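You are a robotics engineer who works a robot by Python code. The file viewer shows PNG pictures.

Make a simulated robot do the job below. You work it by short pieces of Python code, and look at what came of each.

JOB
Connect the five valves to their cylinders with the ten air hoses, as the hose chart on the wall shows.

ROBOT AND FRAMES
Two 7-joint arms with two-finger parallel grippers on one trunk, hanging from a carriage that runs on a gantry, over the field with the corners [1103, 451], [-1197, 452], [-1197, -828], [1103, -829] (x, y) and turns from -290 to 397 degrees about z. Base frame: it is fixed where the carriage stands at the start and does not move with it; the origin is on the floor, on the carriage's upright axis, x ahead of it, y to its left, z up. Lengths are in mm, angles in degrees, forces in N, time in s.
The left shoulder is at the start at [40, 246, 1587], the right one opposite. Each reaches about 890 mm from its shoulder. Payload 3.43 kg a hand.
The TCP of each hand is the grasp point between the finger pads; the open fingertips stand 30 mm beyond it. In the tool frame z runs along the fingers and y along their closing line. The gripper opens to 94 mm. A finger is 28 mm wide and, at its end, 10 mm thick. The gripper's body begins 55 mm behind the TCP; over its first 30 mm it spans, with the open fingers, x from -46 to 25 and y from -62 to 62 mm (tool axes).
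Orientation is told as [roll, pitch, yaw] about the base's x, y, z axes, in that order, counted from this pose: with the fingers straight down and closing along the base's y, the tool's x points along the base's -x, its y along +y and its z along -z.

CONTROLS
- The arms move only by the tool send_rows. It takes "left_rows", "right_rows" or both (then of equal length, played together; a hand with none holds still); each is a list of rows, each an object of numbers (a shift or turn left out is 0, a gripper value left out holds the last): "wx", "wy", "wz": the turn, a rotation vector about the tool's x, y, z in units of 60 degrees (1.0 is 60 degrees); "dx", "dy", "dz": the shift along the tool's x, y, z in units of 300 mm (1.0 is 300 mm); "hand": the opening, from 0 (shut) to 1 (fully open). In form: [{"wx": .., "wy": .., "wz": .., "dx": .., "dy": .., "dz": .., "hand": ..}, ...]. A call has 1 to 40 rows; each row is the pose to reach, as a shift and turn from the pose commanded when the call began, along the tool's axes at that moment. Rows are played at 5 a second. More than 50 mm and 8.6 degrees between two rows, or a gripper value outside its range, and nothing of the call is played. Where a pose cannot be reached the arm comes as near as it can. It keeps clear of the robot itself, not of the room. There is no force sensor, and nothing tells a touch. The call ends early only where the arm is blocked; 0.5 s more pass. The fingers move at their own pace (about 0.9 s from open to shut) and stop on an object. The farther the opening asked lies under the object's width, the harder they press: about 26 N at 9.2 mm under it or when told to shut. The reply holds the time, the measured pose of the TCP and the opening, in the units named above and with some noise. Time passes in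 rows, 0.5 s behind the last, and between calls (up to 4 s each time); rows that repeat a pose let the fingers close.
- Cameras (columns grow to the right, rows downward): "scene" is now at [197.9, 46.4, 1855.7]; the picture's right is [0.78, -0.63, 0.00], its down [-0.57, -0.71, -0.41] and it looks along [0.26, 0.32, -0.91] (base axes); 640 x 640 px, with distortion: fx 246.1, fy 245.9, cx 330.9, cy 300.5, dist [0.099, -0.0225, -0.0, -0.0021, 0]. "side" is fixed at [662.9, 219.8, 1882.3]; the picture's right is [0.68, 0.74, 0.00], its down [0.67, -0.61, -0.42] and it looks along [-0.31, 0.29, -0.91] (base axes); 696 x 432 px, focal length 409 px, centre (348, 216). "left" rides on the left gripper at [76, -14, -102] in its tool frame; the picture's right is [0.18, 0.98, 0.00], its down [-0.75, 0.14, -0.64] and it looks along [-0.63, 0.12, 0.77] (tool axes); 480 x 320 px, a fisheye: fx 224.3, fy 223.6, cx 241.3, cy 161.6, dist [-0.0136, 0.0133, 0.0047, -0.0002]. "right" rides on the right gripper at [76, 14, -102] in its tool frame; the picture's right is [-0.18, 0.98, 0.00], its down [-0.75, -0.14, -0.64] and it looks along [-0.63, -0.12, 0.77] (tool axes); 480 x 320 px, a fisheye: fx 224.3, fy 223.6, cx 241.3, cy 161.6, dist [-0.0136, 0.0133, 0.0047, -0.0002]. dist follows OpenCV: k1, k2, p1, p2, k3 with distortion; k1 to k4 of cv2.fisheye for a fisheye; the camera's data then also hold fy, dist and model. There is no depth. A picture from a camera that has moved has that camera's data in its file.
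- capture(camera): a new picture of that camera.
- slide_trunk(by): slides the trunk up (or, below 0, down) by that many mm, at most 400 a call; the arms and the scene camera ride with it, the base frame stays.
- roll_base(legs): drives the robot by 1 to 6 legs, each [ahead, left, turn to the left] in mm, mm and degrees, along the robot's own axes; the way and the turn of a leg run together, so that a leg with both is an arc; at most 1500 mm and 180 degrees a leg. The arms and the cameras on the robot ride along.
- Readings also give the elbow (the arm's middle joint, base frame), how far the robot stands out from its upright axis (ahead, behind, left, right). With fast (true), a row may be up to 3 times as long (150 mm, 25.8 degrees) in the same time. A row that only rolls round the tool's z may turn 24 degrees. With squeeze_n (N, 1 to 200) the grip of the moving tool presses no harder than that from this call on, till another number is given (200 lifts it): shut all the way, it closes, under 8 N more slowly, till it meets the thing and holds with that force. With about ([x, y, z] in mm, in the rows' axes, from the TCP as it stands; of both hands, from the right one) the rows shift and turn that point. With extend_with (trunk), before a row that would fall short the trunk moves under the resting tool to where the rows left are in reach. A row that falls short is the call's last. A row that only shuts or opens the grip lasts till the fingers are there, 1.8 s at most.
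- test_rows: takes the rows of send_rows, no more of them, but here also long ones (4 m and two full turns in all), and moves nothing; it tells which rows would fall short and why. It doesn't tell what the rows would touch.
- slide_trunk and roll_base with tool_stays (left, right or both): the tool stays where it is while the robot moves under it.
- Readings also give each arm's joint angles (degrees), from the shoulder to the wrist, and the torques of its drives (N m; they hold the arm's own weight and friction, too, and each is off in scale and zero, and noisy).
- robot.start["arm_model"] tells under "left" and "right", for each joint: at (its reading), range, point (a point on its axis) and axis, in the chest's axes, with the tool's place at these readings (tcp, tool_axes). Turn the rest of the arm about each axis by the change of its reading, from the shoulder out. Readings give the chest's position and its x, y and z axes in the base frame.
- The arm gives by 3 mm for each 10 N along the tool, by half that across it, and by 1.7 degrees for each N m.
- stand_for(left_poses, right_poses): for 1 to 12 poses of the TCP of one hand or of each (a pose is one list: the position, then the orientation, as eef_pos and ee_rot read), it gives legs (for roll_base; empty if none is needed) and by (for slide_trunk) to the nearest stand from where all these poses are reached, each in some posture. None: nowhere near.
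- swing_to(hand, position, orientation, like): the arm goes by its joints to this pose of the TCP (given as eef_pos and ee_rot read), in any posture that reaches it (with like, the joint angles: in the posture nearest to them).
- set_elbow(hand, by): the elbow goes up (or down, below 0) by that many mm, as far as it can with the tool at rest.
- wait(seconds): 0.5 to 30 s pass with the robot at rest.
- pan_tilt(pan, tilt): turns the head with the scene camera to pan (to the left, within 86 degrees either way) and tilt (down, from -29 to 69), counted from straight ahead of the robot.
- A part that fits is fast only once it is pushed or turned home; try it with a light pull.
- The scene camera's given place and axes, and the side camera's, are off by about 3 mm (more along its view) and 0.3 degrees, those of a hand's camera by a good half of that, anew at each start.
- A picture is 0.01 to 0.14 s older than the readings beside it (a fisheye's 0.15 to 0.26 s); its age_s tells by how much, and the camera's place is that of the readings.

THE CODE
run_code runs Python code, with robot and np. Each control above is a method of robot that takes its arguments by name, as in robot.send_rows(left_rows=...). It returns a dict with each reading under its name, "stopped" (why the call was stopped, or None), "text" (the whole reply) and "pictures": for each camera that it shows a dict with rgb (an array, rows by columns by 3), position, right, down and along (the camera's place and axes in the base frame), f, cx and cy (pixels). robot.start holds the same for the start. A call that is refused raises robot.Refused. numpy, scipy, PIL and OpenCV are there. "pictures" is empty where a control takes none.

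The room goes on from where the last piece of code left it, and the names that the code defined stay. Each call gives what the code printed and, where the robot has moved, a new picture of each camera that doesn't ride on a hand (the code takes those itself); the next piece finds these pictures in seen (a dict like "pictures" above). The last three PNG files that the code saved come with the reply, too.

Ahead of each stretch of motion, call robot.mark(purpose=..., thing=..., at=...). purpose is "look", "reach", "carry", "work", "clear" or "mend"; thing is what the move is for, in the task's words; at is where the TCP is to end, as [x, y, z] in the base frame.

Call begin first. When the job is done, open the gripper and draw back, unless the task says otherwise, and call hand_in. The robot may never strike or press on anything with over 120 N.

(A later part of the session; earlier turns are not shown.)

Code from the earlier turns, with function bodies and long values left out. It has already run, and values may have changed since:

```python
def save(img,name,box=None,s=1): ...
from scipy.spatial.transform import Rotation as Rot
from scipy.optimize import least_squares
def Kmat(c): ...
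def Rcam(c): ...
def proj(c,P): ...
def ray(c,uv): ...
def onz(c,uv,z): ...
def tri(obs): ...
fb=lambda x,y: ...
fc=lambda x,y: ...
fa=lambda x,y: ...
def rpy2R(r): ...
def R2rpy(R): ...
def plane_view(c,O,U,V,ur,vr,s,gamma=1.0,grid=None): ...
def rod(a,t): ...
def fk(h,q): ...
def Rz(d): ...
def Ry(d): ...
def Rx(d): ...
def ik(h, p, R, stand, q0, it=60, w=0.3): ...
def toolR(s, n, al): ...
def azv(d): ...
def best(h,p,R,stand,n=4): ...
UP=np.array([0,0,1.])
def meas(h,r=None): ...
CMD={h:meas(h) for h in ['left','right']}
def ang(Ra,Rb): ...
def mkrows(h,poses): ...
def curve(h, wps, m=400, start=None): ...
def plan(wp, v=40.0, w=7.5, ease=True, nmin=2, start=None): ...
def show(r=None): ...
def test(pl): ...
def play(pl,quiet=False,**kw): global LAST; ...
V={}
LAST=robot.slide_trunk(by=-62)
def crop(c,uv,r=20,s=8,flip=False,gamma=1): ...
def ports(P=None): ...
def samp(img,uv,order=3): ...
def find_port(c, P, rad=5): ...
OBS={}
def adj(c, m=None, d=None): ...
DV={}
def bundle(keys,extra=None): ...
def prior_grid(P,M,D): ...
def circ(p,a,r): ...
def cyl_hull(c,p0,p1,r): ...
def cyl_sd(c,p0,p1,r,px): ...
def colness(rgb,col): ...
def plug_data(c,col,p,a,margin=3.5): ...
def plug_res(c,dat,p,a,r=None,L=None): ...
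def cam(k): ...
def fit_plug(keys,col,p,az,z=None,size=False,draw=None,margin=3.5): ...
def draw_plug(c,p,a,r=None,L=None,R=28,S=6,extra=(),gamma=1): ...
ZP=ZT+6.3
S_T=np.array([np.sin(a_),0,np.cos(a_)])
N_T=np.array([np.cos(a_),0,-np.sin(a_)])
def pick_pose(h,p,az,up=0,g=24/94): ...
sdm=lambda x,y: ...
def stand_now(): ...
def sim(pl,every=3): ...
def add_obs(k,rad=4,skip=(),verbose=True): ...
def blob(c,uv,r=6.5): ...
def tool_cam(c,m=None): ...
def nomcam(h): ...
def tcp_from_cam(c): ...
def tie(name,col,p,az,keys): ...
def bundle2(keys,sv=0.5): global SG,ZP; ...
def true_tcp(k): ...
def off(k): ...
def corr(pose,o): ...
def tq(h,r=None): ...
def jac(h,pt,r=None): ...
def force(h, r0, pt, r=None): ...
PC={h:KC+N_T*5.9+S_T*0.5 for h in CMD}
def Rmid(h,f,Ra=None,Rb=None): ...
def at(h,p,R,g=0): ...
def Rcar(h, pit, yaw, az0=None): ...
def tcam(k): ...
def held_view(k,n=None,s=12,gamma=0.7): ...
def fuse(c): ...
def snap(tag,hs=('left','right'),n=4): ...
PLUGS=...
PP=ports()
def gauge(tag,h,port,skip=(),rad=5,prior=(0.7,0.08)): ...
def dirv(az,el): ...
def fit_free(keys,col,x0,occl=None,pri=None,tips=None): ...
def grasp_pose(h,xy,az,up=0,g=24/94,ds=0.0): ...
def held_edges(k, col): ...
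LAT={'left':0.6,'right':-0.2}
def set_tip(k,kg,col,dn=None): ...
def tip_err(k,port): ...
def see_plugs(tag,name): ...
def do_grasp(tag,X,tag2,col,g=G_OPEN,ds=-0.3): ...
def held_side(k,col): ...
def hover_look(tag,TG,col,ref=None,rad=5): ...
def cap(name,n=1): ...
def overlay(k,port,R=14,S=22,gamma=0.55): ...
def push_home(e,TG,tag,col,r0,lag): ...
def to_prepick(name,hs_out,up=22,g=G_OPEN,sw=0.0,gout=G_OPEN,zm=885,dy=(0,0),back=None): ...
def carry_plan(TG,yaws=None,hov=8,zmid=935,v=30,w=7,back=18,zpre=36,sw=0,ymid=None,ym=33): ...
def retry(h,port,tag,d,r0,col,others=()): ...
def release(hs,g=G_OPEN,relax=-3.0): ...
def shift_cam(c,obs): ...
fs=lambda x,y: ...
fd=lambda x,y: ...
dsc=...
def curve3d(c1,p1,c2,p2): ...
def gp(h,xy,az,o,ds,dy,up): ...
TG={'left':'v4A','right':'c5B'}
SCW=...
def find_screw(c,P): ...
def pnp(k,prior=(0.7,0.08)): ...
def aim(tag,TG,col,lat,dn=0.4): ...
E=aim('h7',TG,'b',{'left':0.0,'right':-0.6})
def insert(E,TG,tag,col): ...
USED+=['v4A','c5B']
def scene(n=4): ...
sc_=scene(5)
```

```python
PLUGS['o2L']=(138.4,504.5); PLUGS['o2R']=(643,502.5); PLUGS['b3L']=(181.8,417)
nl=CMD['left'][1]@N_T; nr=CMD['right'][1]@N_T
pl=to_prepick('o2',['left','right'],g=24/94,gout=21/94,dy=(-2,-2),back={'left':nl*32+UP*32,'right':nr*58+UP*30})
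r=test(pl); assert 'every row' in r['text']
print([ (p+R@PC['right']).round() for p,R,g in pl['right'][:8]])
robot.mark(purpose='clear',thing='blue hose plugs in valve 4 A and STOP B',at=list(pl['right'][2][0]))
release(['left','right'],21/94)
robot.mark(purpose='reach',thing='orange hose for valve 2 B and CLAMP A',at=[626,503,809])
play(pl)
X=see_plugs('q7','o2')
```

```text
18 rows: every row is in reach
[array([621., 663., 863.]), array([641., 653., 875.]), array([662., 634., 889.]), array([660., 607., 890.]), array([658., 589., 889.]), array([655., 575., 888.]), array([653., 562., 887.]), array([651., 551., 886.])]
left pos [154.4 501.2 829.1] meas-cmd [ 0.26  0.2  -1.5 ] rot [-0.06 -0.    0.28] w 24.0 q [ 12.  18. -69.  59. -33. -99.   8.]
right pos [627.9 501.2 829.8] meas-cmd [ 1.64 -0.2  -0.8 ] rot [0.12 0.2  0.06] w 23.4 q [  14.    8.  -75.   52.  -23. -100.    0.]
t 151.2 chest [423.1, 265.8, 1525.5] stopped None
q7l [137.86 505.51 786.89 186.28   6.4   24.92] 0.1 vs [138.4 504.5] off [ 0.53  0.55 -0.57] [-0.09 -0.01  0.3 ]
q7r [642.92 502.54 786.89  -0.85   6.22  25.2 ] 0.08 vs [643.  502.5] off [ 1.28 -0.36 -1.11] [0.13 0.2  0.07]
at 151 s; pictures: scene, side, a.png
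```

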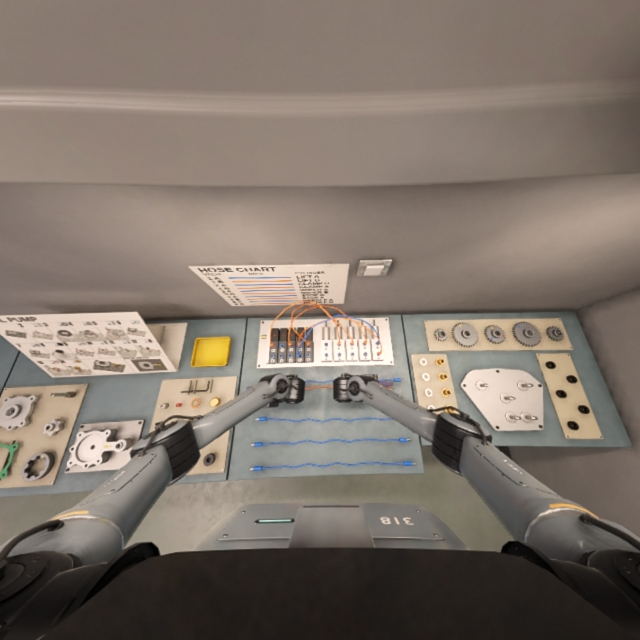

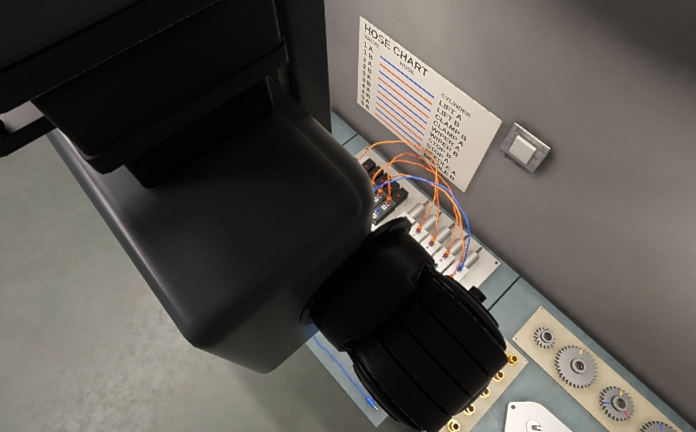

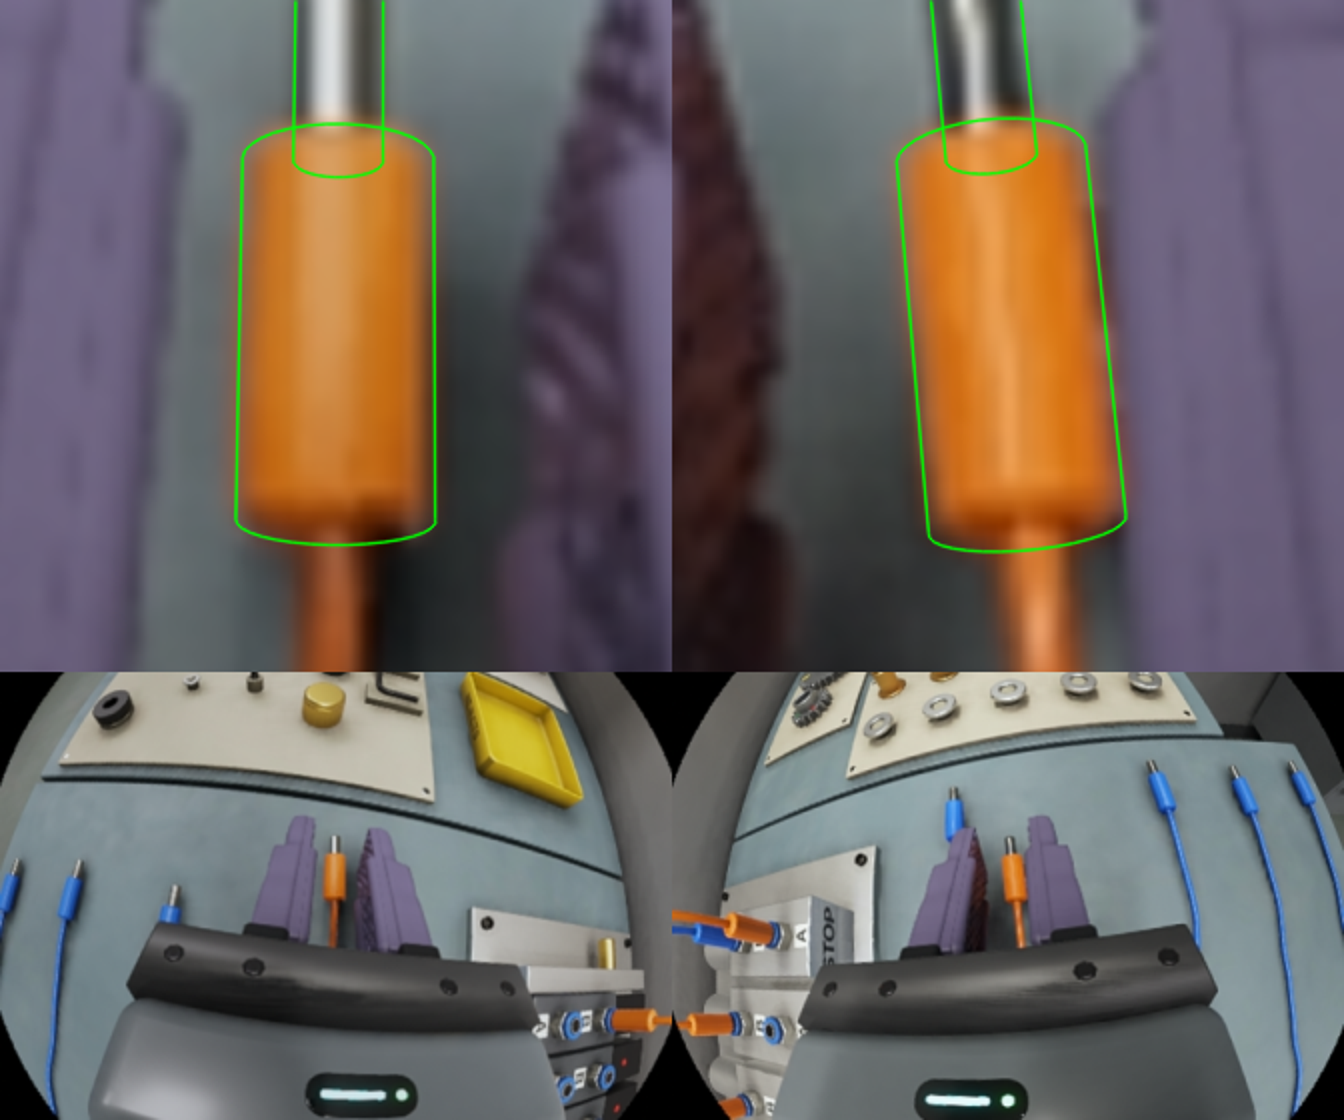

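```python
X['left'][1]-=0.8; X['right'][1]-=0.5
ok=do_grasp('q7',X,'g7','o',g=24/94,ds=1.3)
TG={'left':'v2B','right':'c1A'}
pl=carry_plan(TG,{'left':87,'right':87},v=27,w=6.5); r=test(pl)
if ok and 'every row' in r['text']:
    robot.mark(purpose='carry',thing='orange hose to valve 2 B and CLAMP A',at=[416,605,872])
    play(pl)
    E=hover_look('h8',TG,'o','g7')
```

```text
left pos [154.1 506.5 808.8] meas-cmd [1.11 0.61 0.2 ] rot [-0.08 -0.11  0.12] w 10.5 q [ 13.  13. -68.  48. -29. -94.   6.]
right pos [625.4 501.9 808.1] meas-cmd [-0.49 -0.72 -0.2 ] rot [0.12 0.1  0.01] w 10.6 q [ 16.   3. -77.  41. -21. -95.  -1.]
t 153.4 chest [423.0, 265.8, 1525.5] stopped None
left force [ 1.14 -1.76  5.3 ] dq6 0.72 tcp z 809.24 edges [ 15.93 -15.01]
right force [-1.59 -1.67  6.33] dq6 0.92 tcp z 808.24 edges [ 16.37 -14.05]
23 rows: every row is in reach
left pos [245.5 645.  893.1] meas-cmd [ 0.86  0.71 -0.75] rot [-0.1   0.09  0.06] w 10.5 q [-23.  -6.  -4.  92.   7. -34.  -8.]
right pos [416.  602.1 892.5] meas-cmd [-1.18 -2.16 -1.35] rot [ 0.1  -0.08  0.04] w 10.5 q [ -6.   3. -58.  78.  42. -40.  16.]
t 158.5 chest [423.1, 265.7, 1525.4] stopped None
Traceback (most recent call last):
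  File "code70", line 9, in <module>
    E=hover_look('h8',TG,'o','g7')
  File "code39", line 15, in hover_look
    k=tag+h[0]; add_obs(k,rad,skip=USED,verbose=False); d,rms,sd_=pnp(k,(0.7,0.08)); DV[k]=d
                                                        ^^^^^^^^^
ValueError: too many values to unpack (expected 3)
at 158 s; pictures: scene, side
```

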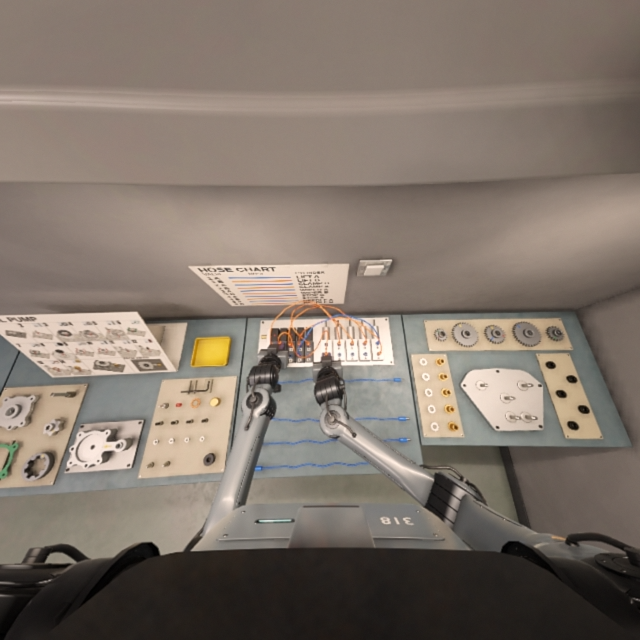

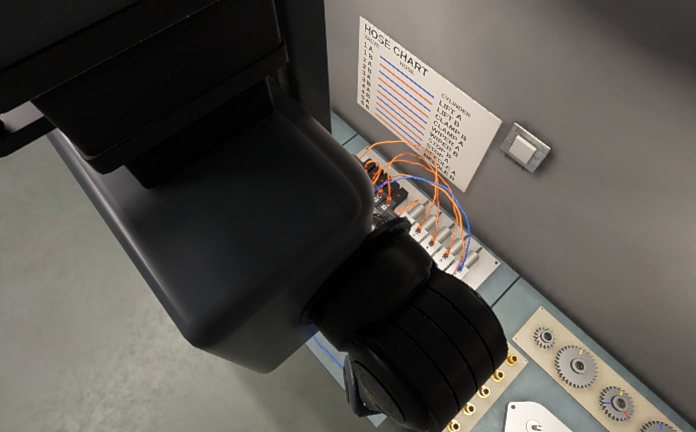

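```python
def hover_look(tag,TG,col,ref=None,lat=None,dn=0.4):
    E=aim(tag,TG,col,lat or {'left':0.4,'right':-0.6},dn)
    for h in TG: print(h,'axis',np.degrees((true_tcp(tag+h[0])[1]@S_T)[:2]),'w',LAST[h+'_width'])
    ims=[]
    for h in TG: ims+=([held_view(ref+h[0])] if ref else [])+[held_view(tag+h[0])]
    save(np.hstack(ims),'a.png')
    save(np.vstack([V[tag+h[0]]['rgb'][::-1,::-1] for h in TG]),'b.png',None,2)
    return E
E=hover_look('h8',TG,'o','g7')
def overview(name='c.png'):
    save(np.hstack([crop(cap('scene',5),(325,340),65,6),crop(cap('side',5),(425,205),78,5)]),name)
overview()
```

```text
h8l front 15.30 back -14.08 len 29.38 dn 0.40
  marks 6 rms 0.18 dv [-0.36  0.3  -0.58  0.02  0.01 -0.09] sd [0.19 0.2  0.19] tip-port [-0.11  0.86  6.97]
h8r front 15.86 back -13.66 len 29.52 dn 0.40
  marks 8 rms 0.18 dv [ 0.69  0.11  0.72  0.06 -0.06  0.02] sd [0.27 0.18 0.23] tip-port [ 0.33 -1.51  7.68]
left axis [-0.09 -0.03] w 10.5
right axis [0.1  0.16] w 10.5
at 158 s; pictures: a.png, b.png, c.png
```

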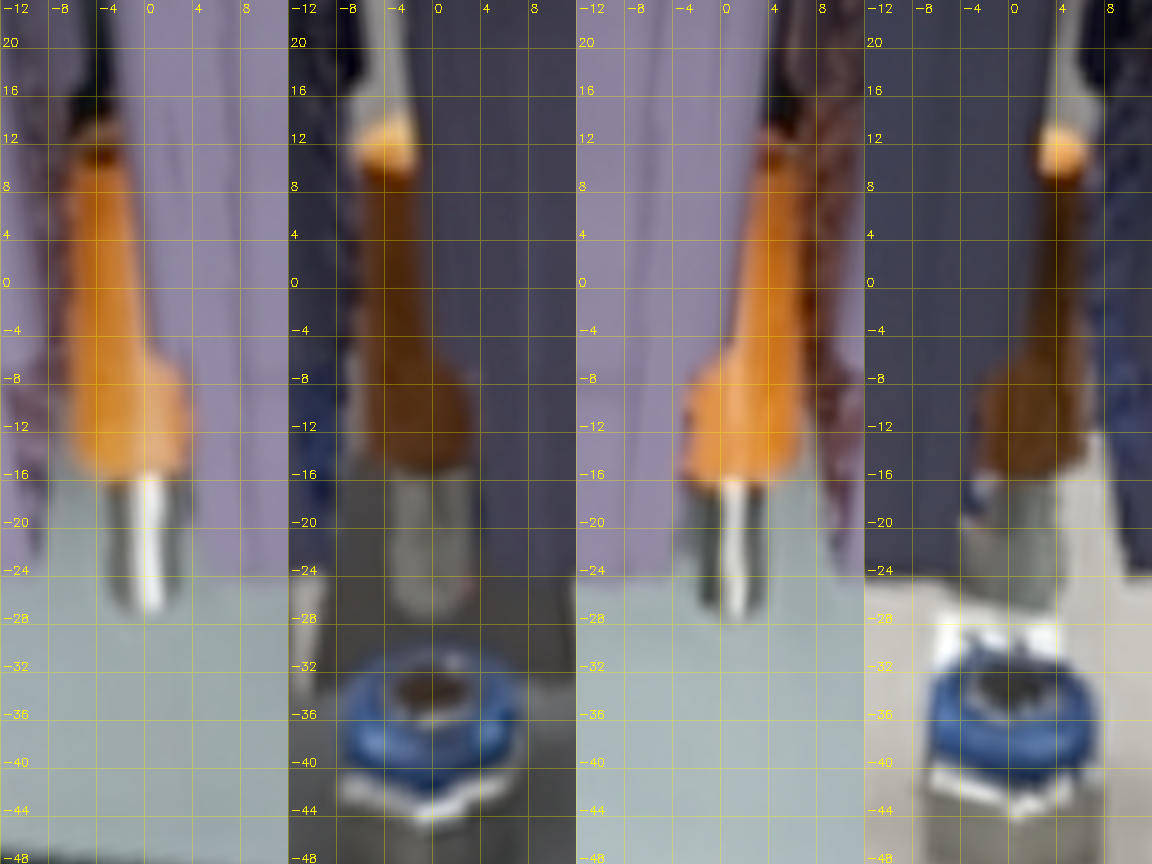

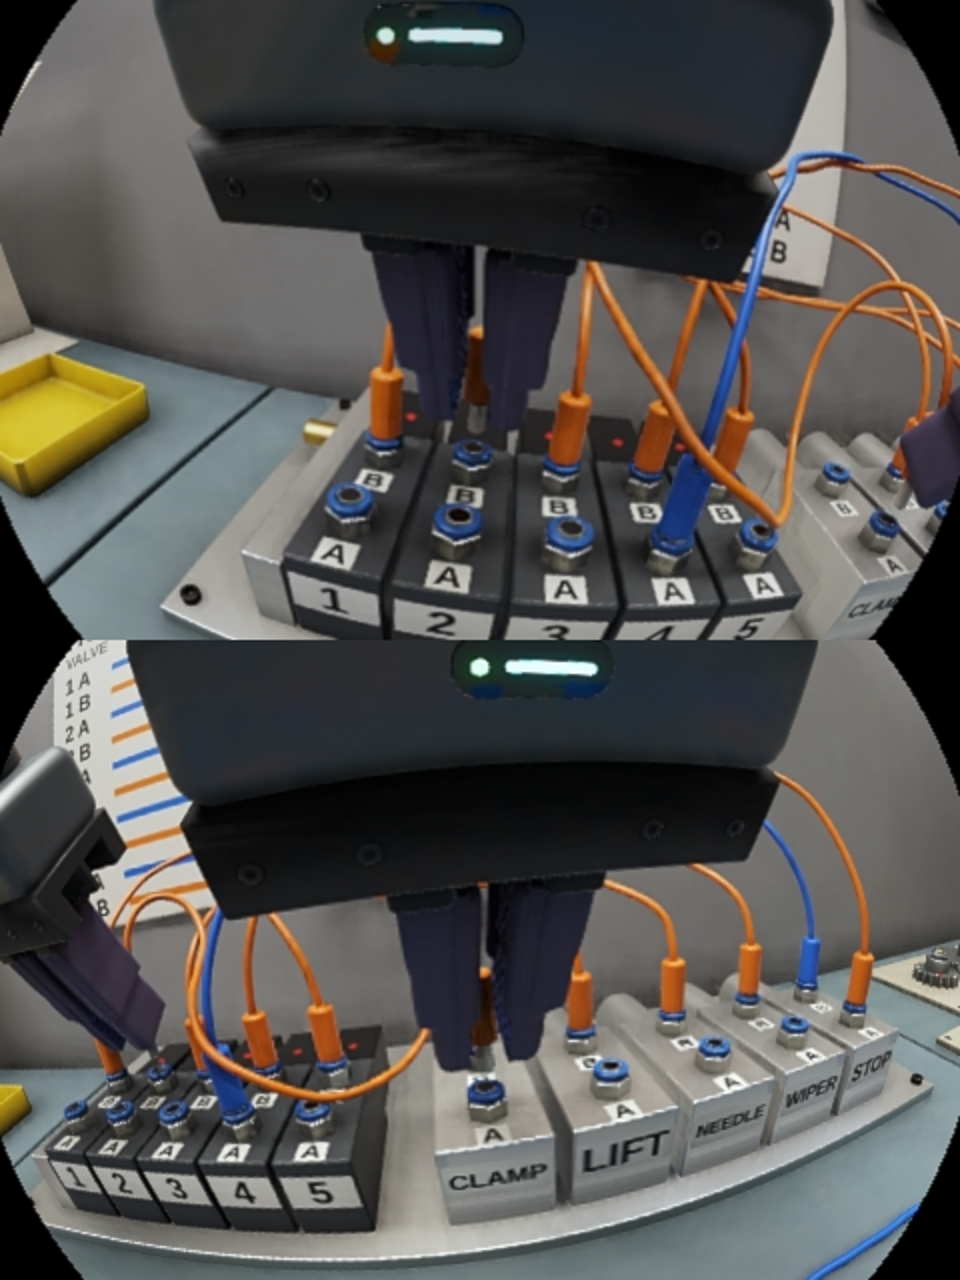

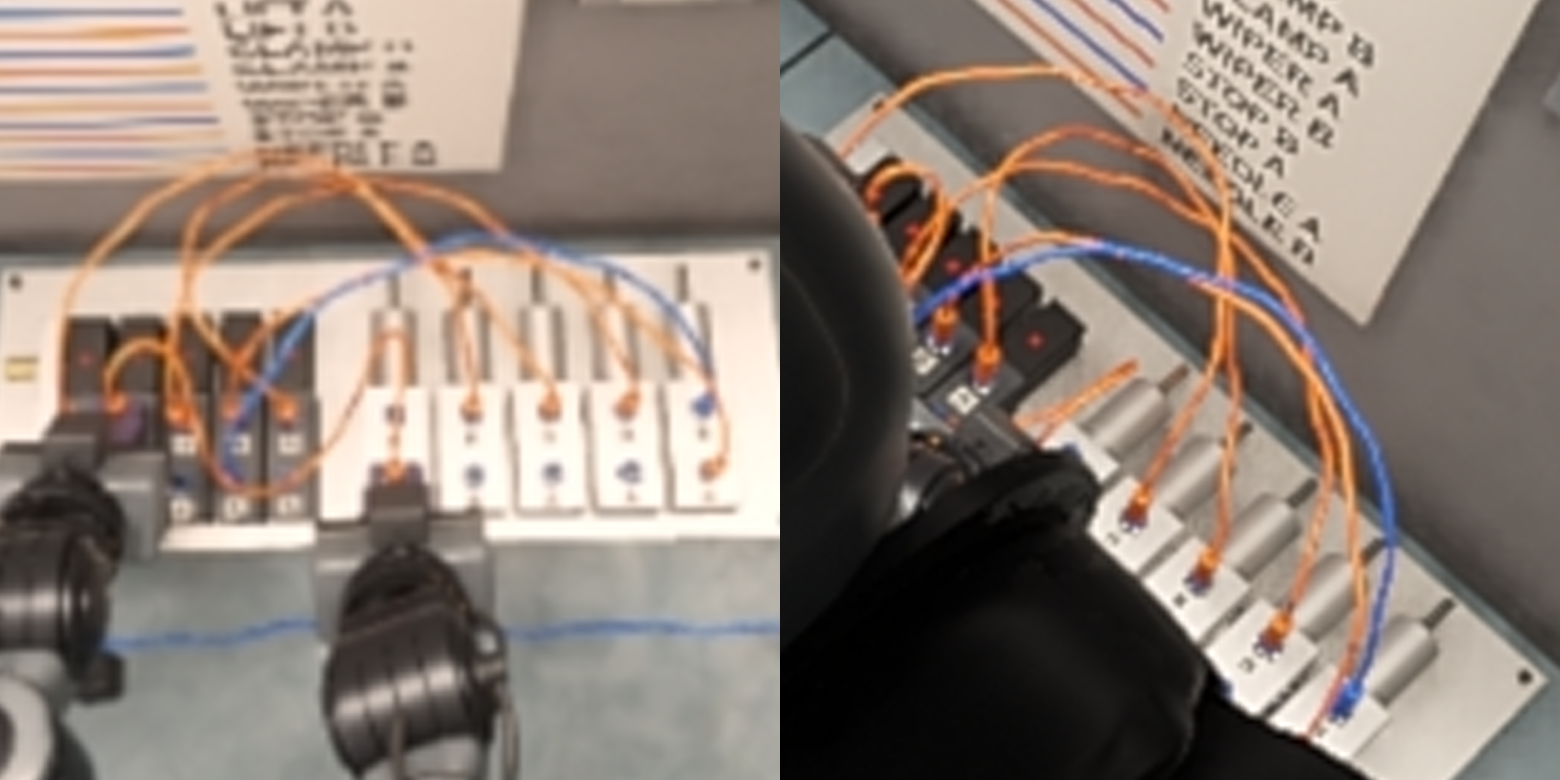

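```python
def Rt(h,tilt,backt=0,yaw=90):
    sg=1 if h=='left' else -1
    return Rx(-backt)@Ry(sg*tilt)@Rcar(h,90,yaw)
wp={'left':[at('left',[244,645,915],Rt('left',2,0,87)),at('left',[215,600,940],Rt('left',14,3,87)),at('left',[122,572,945],Rt('left',45,8,80))],
    'right':[at('right',[425,612,915],Rt('right',2,0,87)),at('right',[465,588,940],Rt('right',14,3,87)),at('right',[568,572,945],Rt('right',45,8,80))]}
pl=plan(wp,v=25,w=6); r=test(pl); assert 'every row' in r['text']
robot.mark(purpose='mend',thing='orange hose, sagging over port 5 A',at=[568,550,960])
play(pl)
overview('a.png'); snap('w1'); save(np.vstack([V['w1l']['rgb'][::-1,::-1],V['w1r']['rgb'][::-1,::-1]]),'b.png',None,2)
```

```text
12 rows: every row is in reach
left pos [130.6 553.2 962.1] meas-cmd [-0.66  1.34 -0.73] rot [-0.02  0.05  0.14] w 10.5 q [-31.   1. -19. 105.  60. -31. -63.]
right pos [558.6 550.5 960.9] meas-cmd [-0.14 -1.36 -1.93] rot [ 0.02  0.09 -0.12] w 10.6 q [-19.  -7. -44.  89.  82. -27. -63.]
t 161.4 chest [423.1, 265.8, 1525.4] stopped None
at 161 s; pictures: scene, side, a.png, b.png
```

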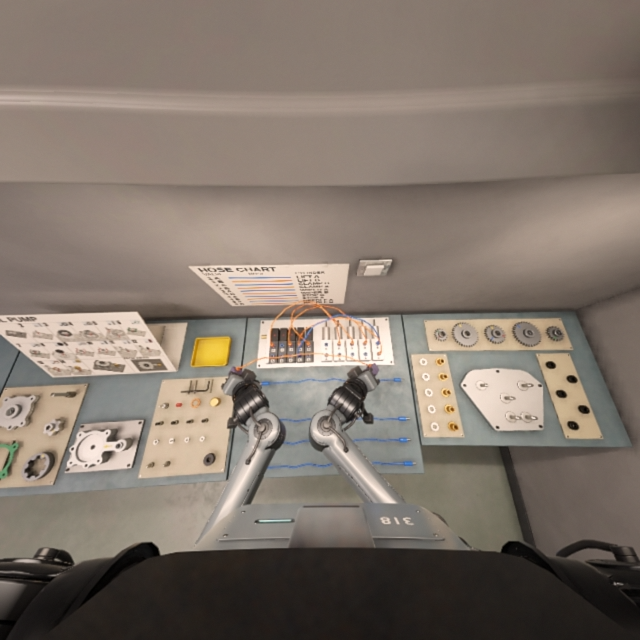

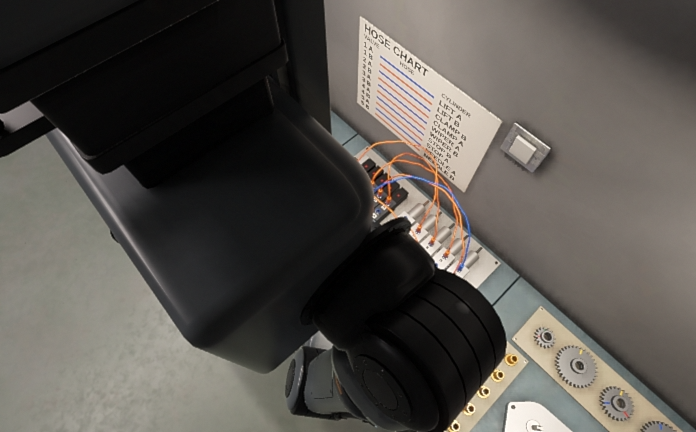

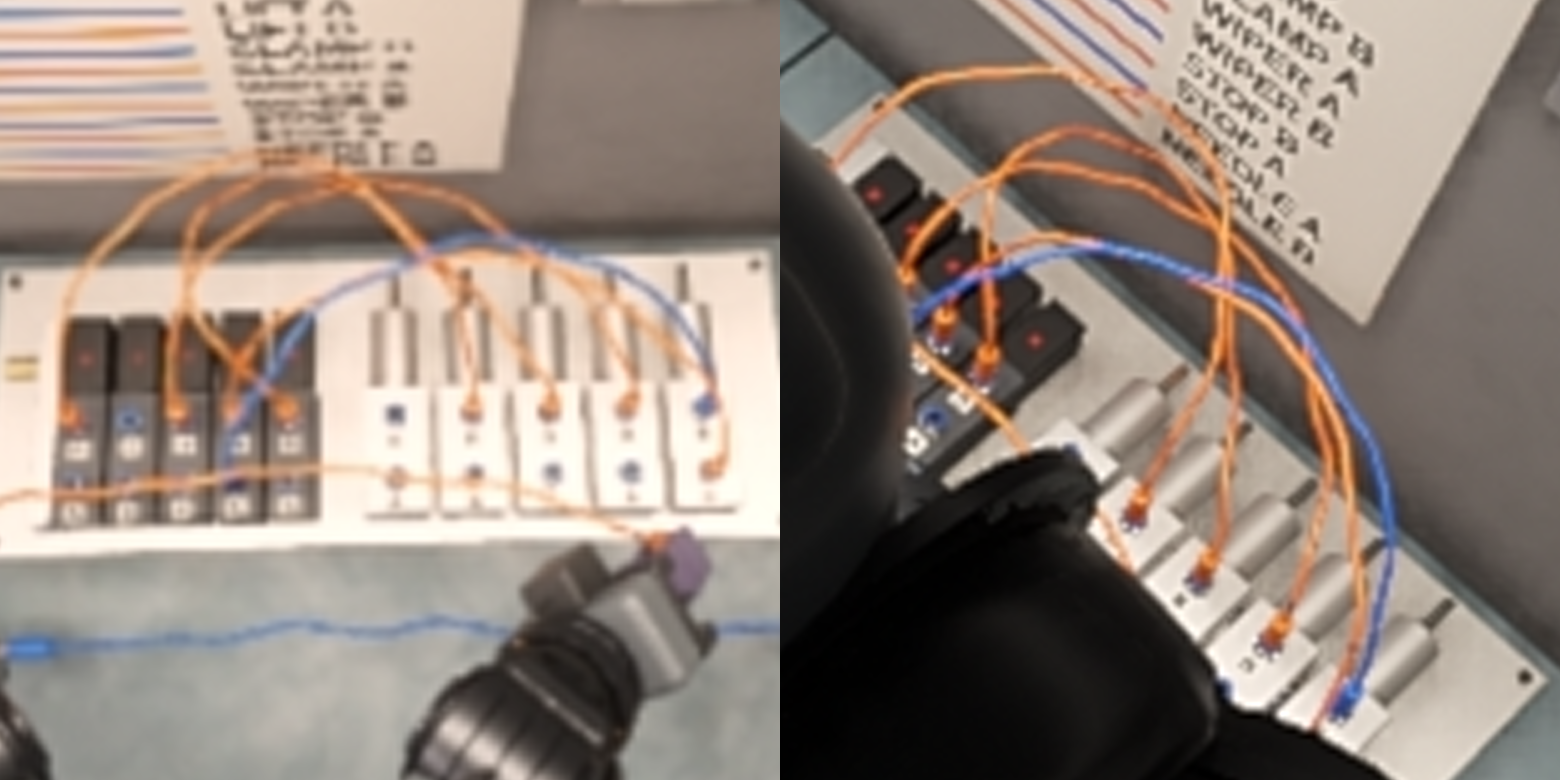

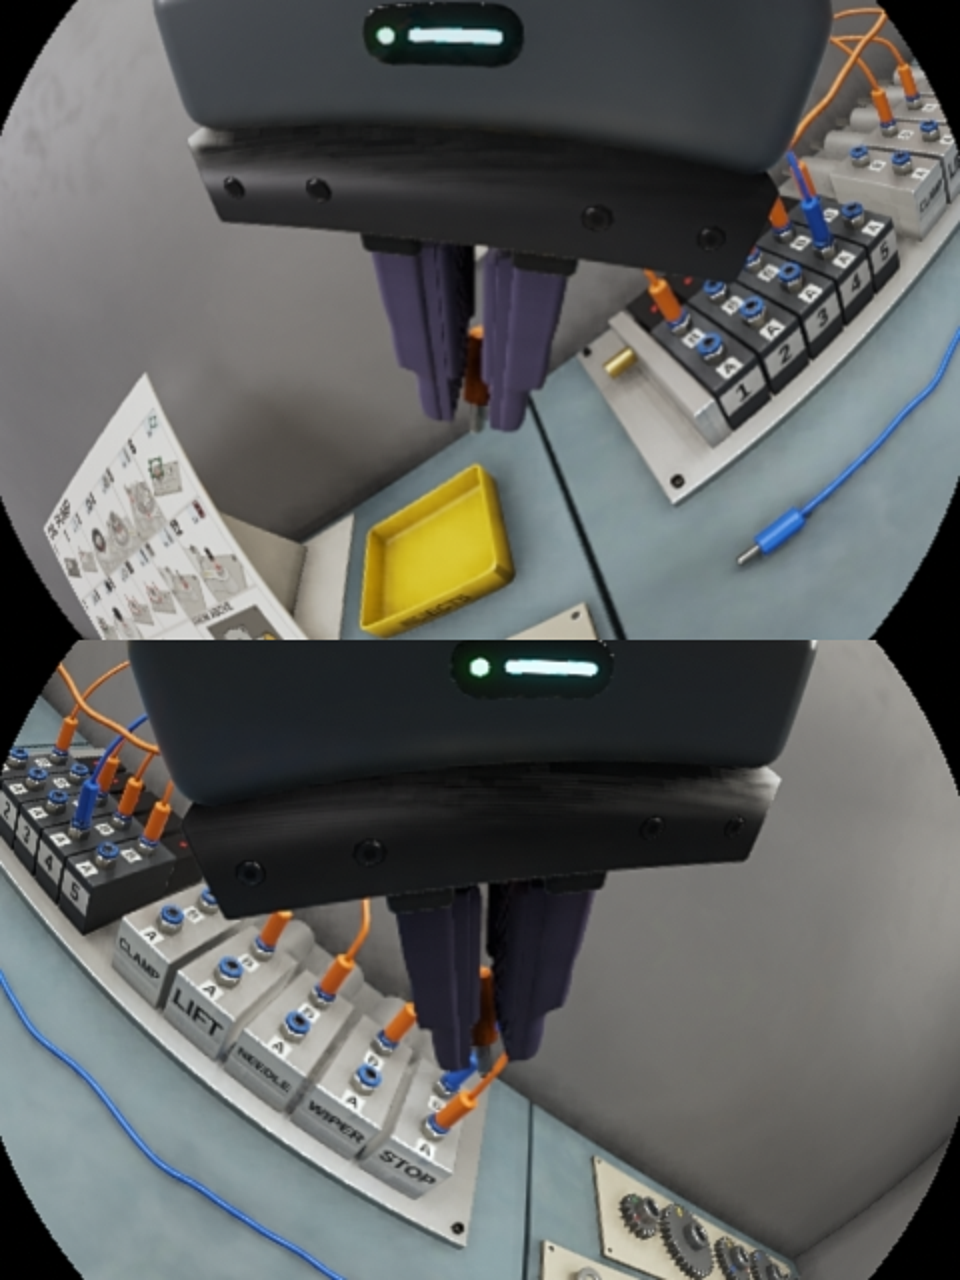

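```python
SC=scene(3)
fs2=lambda x,y:(325-65+x/6,340-65+y/6)
pts=[fs2(*p) for p in [(0,497),(60,495),(130,490),(200,478),(270,470),(340,470),(400,477),(470,482),(540,490),(590,510),(640,540)]]
fl=lambda x,y:(479-x/2+0.25,319-y/2+0.25)
print('left');  [print(o) for o in curve3d(cam('w1l'),[fl(*p) for p in [(797,143),(820,115),(845,85),(865,50),(880,20)]],SC,pts)]
print('right'); [print(o) for o in curve3d(cam('w1r'),[fl(x,y-640) for x,y in [(60,668),(75,700),(100,725),(130,742),(155,750)]],SC,pts)]
```

```text
left
[array([313., 620., 908.])]
[array([341., 622., 910.])]
[array([370., 620., 915.])]
[array([398., 617., 925.])]
[array([419., 611., 936.])]
right
[array([257., 612., 923.])]
[array([282., 615., 912.])]
[array([310., 620., 908.])]
[array([341., 621., 912.])]
[array([364., 620., 919.])]
at 161 s; pictures: none, as the robot has not moved
```

```python
wp={'left':[at('left',[118,515,955],Rt('left',36,18,72))],'right':[at('right',[578,515,955],Rt('right',36,18,72))]}
pl=plan(wp,v=22,w=6); r=test(pl); assert 'every row' in r['text']
robot.mark(purpose='mend',thing='orange hose, sagging over port 5 A',at=list(pl['right'][-1][0]))
play(pl)
snap('w2'); save(np.vstack([V['w2l']['rgb'][::-1,::-1],V['w2r']['rgb'][::-1,::-1]]),'b.png',None,2)
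SC=scene(4); save(SC['rgb'],'a.png',(220,280,440,480),5)
```

```text
6 rows: every row is in reach
left pos [122.8 500.4 977.7] meas-cmd [ 0.48  0.46 -1.04] rot [-0.22  0.01 -0.03] w 10.5 q [-38.   4. -15. 118.  57. -54. -72.]
right pos [573.1 500.3 977.4] meas-cmd [-0.58  0.36 -1.34] rot [-0.16 -0.09 -0.08] w 10.6 q [-29.  -8. -36. 107.  81. -41. -84.]
t 163.0 chest [423.1, 265.8, 1526.2] stopped None
at 163 s; pictures: scene, side, b.png, a.png
```

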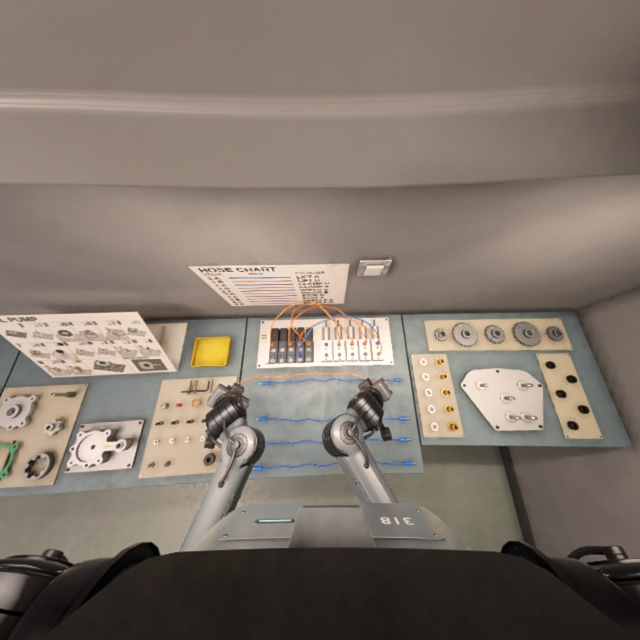

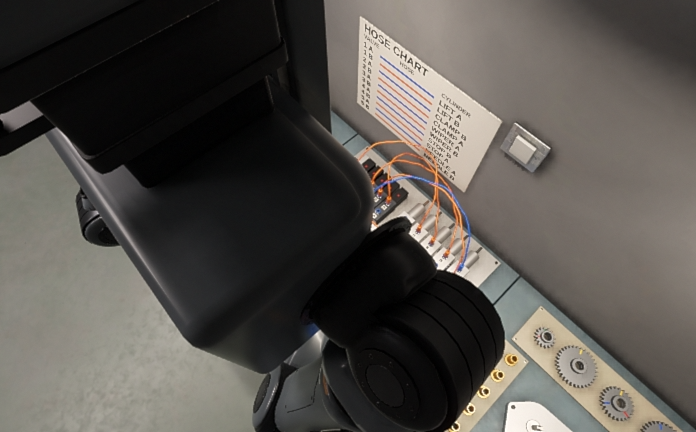

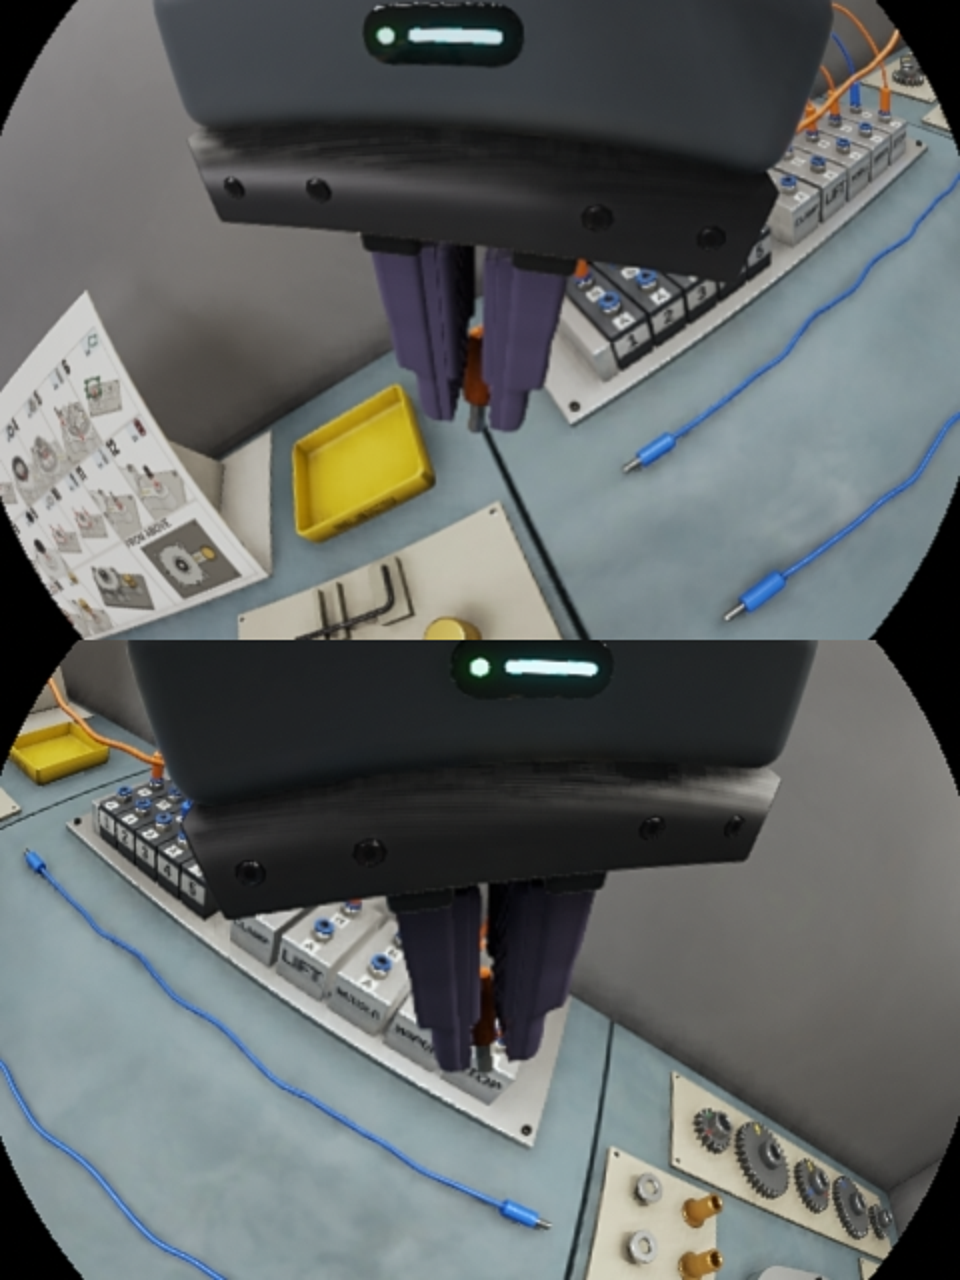

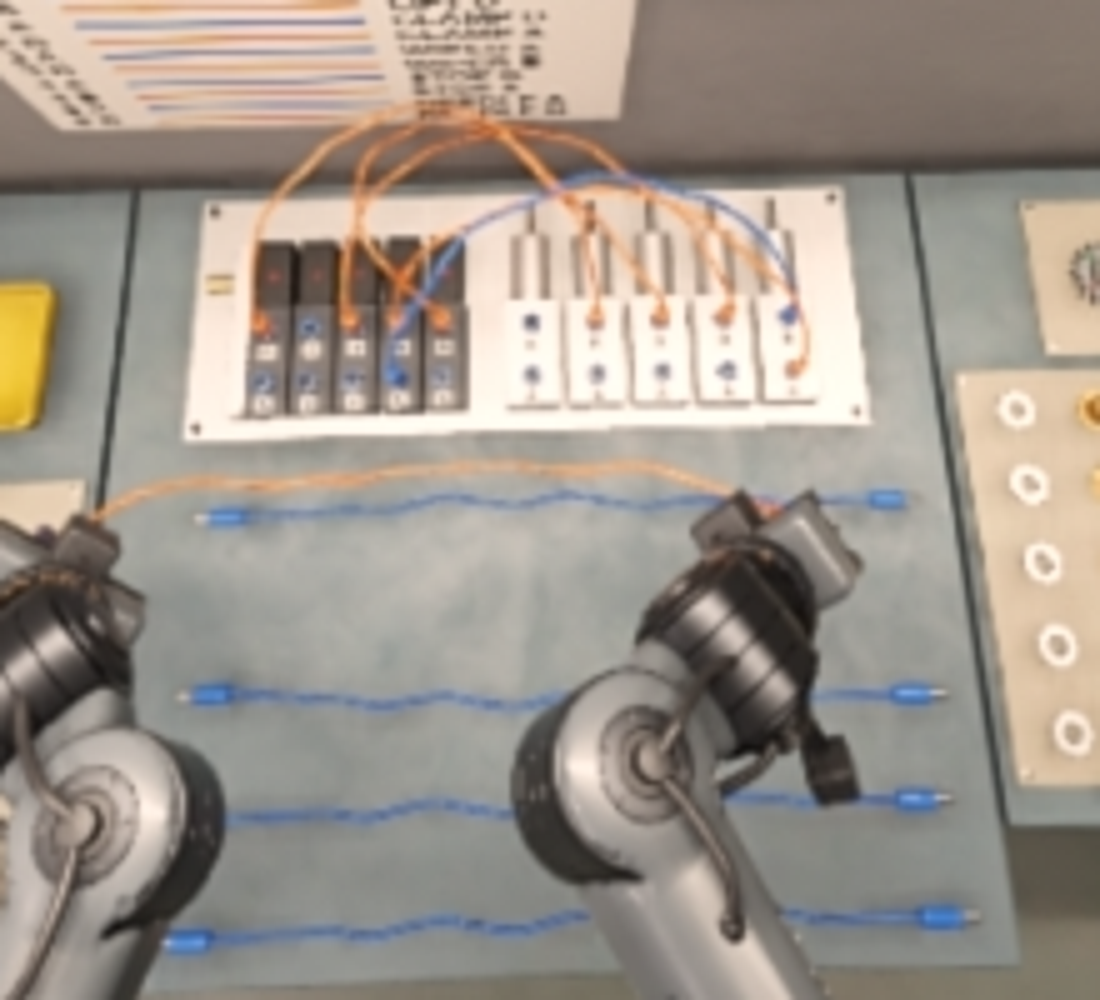

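```python
import inspect
SC=scene(5); SD=cap('side',5)
snap('w3',n=4)
save(np.hstack([crop(SC,(315,345),80,5),crop(SD,(400,215),100,4)]),'a.png')
save(np.vstack([V['w3'+h]['rgb'][::-1,::-1] for h in 'lr']),'b.png',None,2)
```

```text
at 163 s; pictures: a.png, b.png
```

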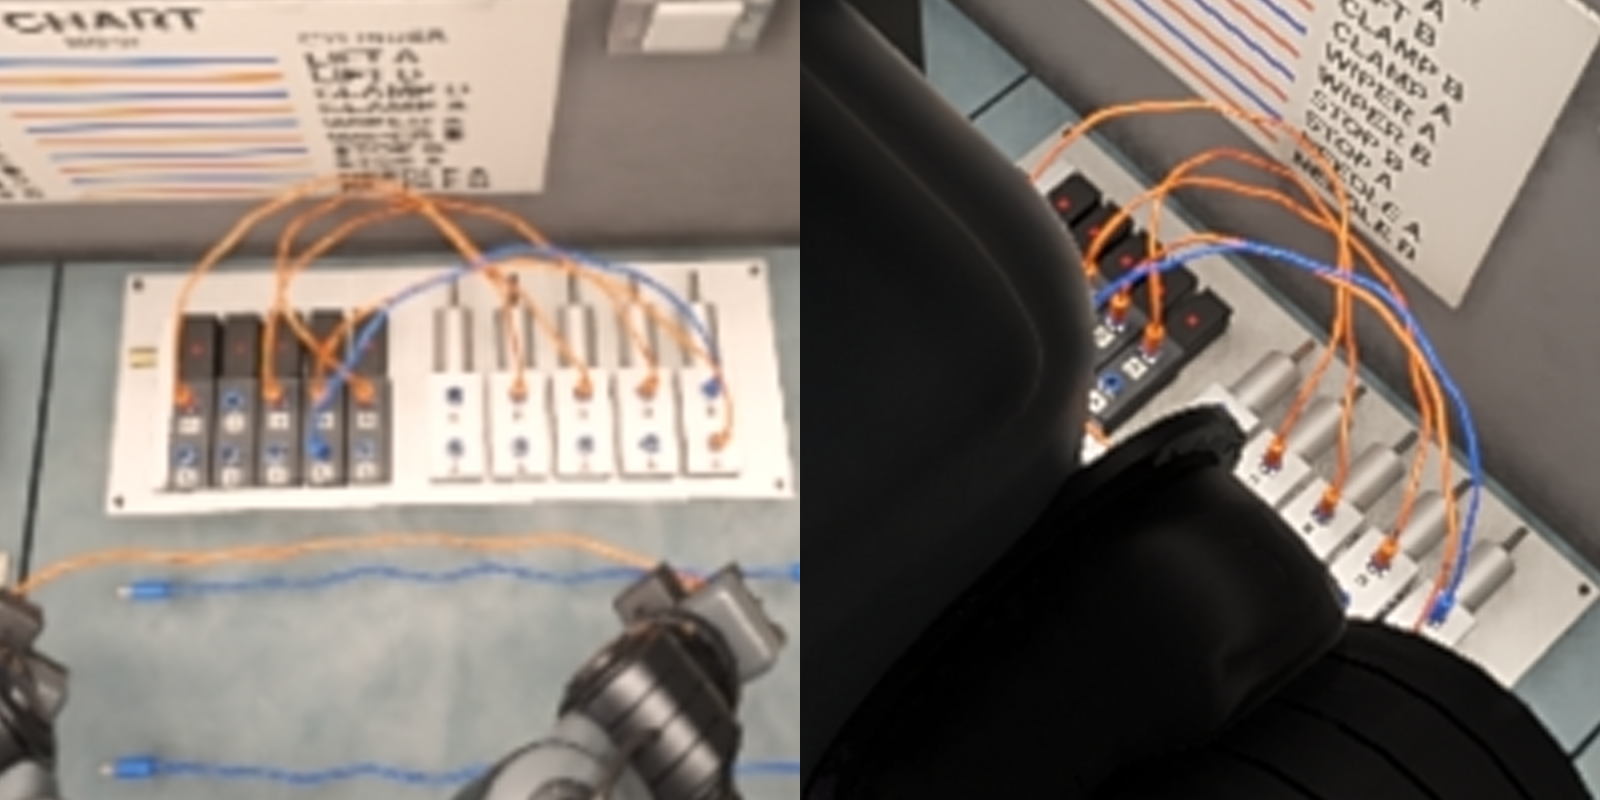

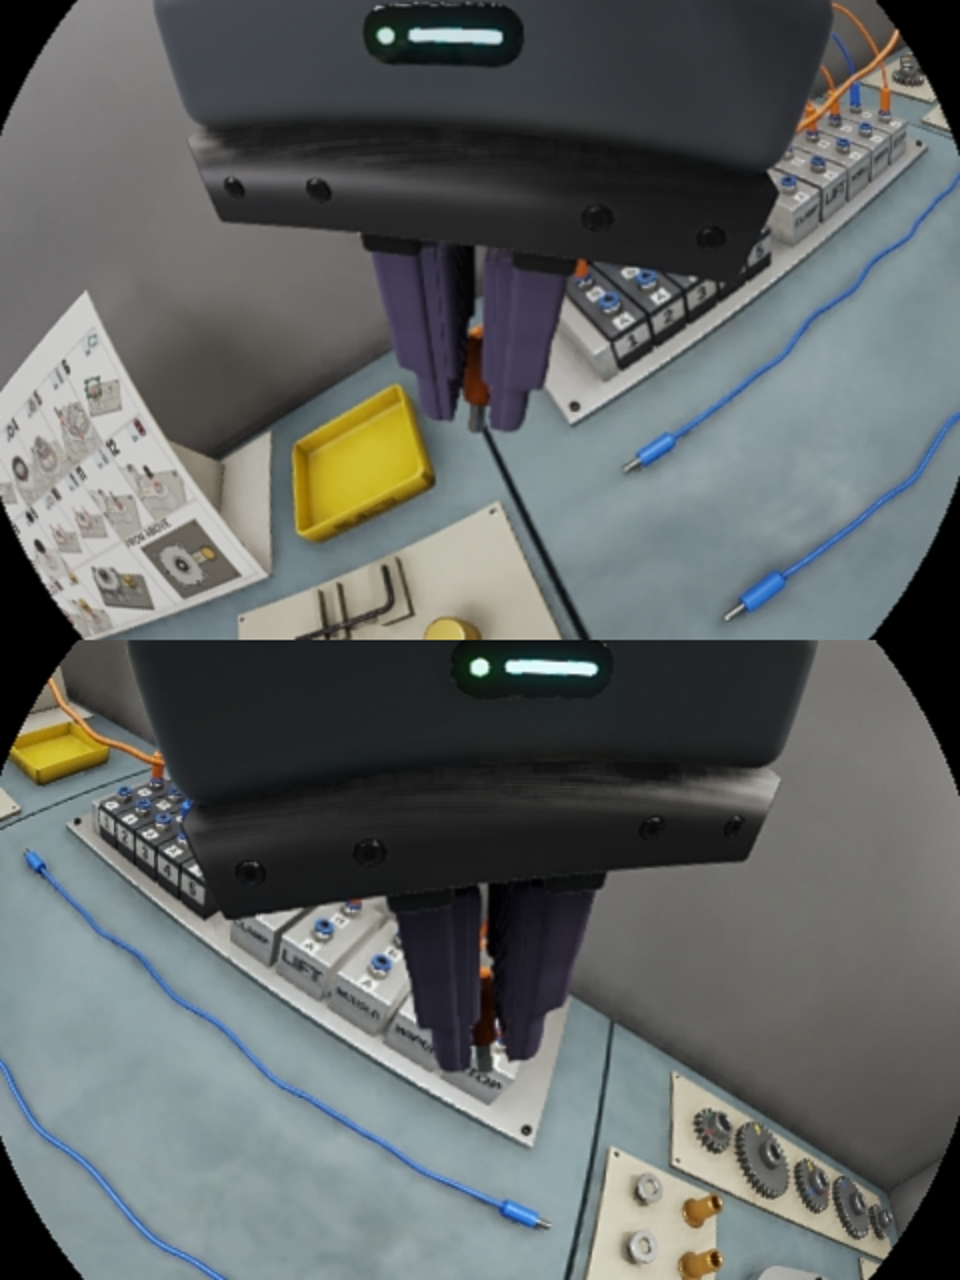

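```python
sp=np.array([(25,585),(60,565),(100,556),(150,553),(200,556),(250,556),(300,550),(350,543),(400,540),(450,540),(500,543),(550,541),(590,543),(620,552),(655,565)])/5+[315-80,345-80]
lp=[479.5,319.5]-np.array([(800,128),(820,105),(845,88),(870,70),(890,48),(898,32)])/2
rp=[479.5,319.5]-(np.array([(50,680),(65,708),(85,730),(110,744),(135,754),(160,768)])-[0,640])/2
print(curve3d(SC,sp,cam('w3l'),lp)); print(curve3d(SC,sp,cam('w3r'),rp))
for h in CMD: print(h, CMD[h][0]+CMD[h][1]@PC[h], CMD[h][1]@S_T, LAST[h+'_joint angles'])
```

```text
[[], [], [], [], [], [], [], [array([348., 551., 948.])], [array([381., 552., 951.])], [array([414., 551., 954.])], [array([446., 547., 962.])], [], [], [], []]
[[], [], [], [array([223., 549., 959.])], [array([252., 546., 949.])], [array([283., 546., 943.])], [array([315., 548., 942.])], [array([348., 552., 943.])], [], [], [], [], [], [], []]
left [118. 515. 955.] [-0.59 -0.25 -0.77] [-38.0, 4.1, -14.7, 118.0, 56.9, -54.0, -71.5]
right [578. 515. 955.] [ 0.59 -0.25 -0.77] [-28.6, -8.1, -35.9, 106.7, 80.7, -41.3, -84.0]
at 163 s; pictures: none, as the robot has not moved
```

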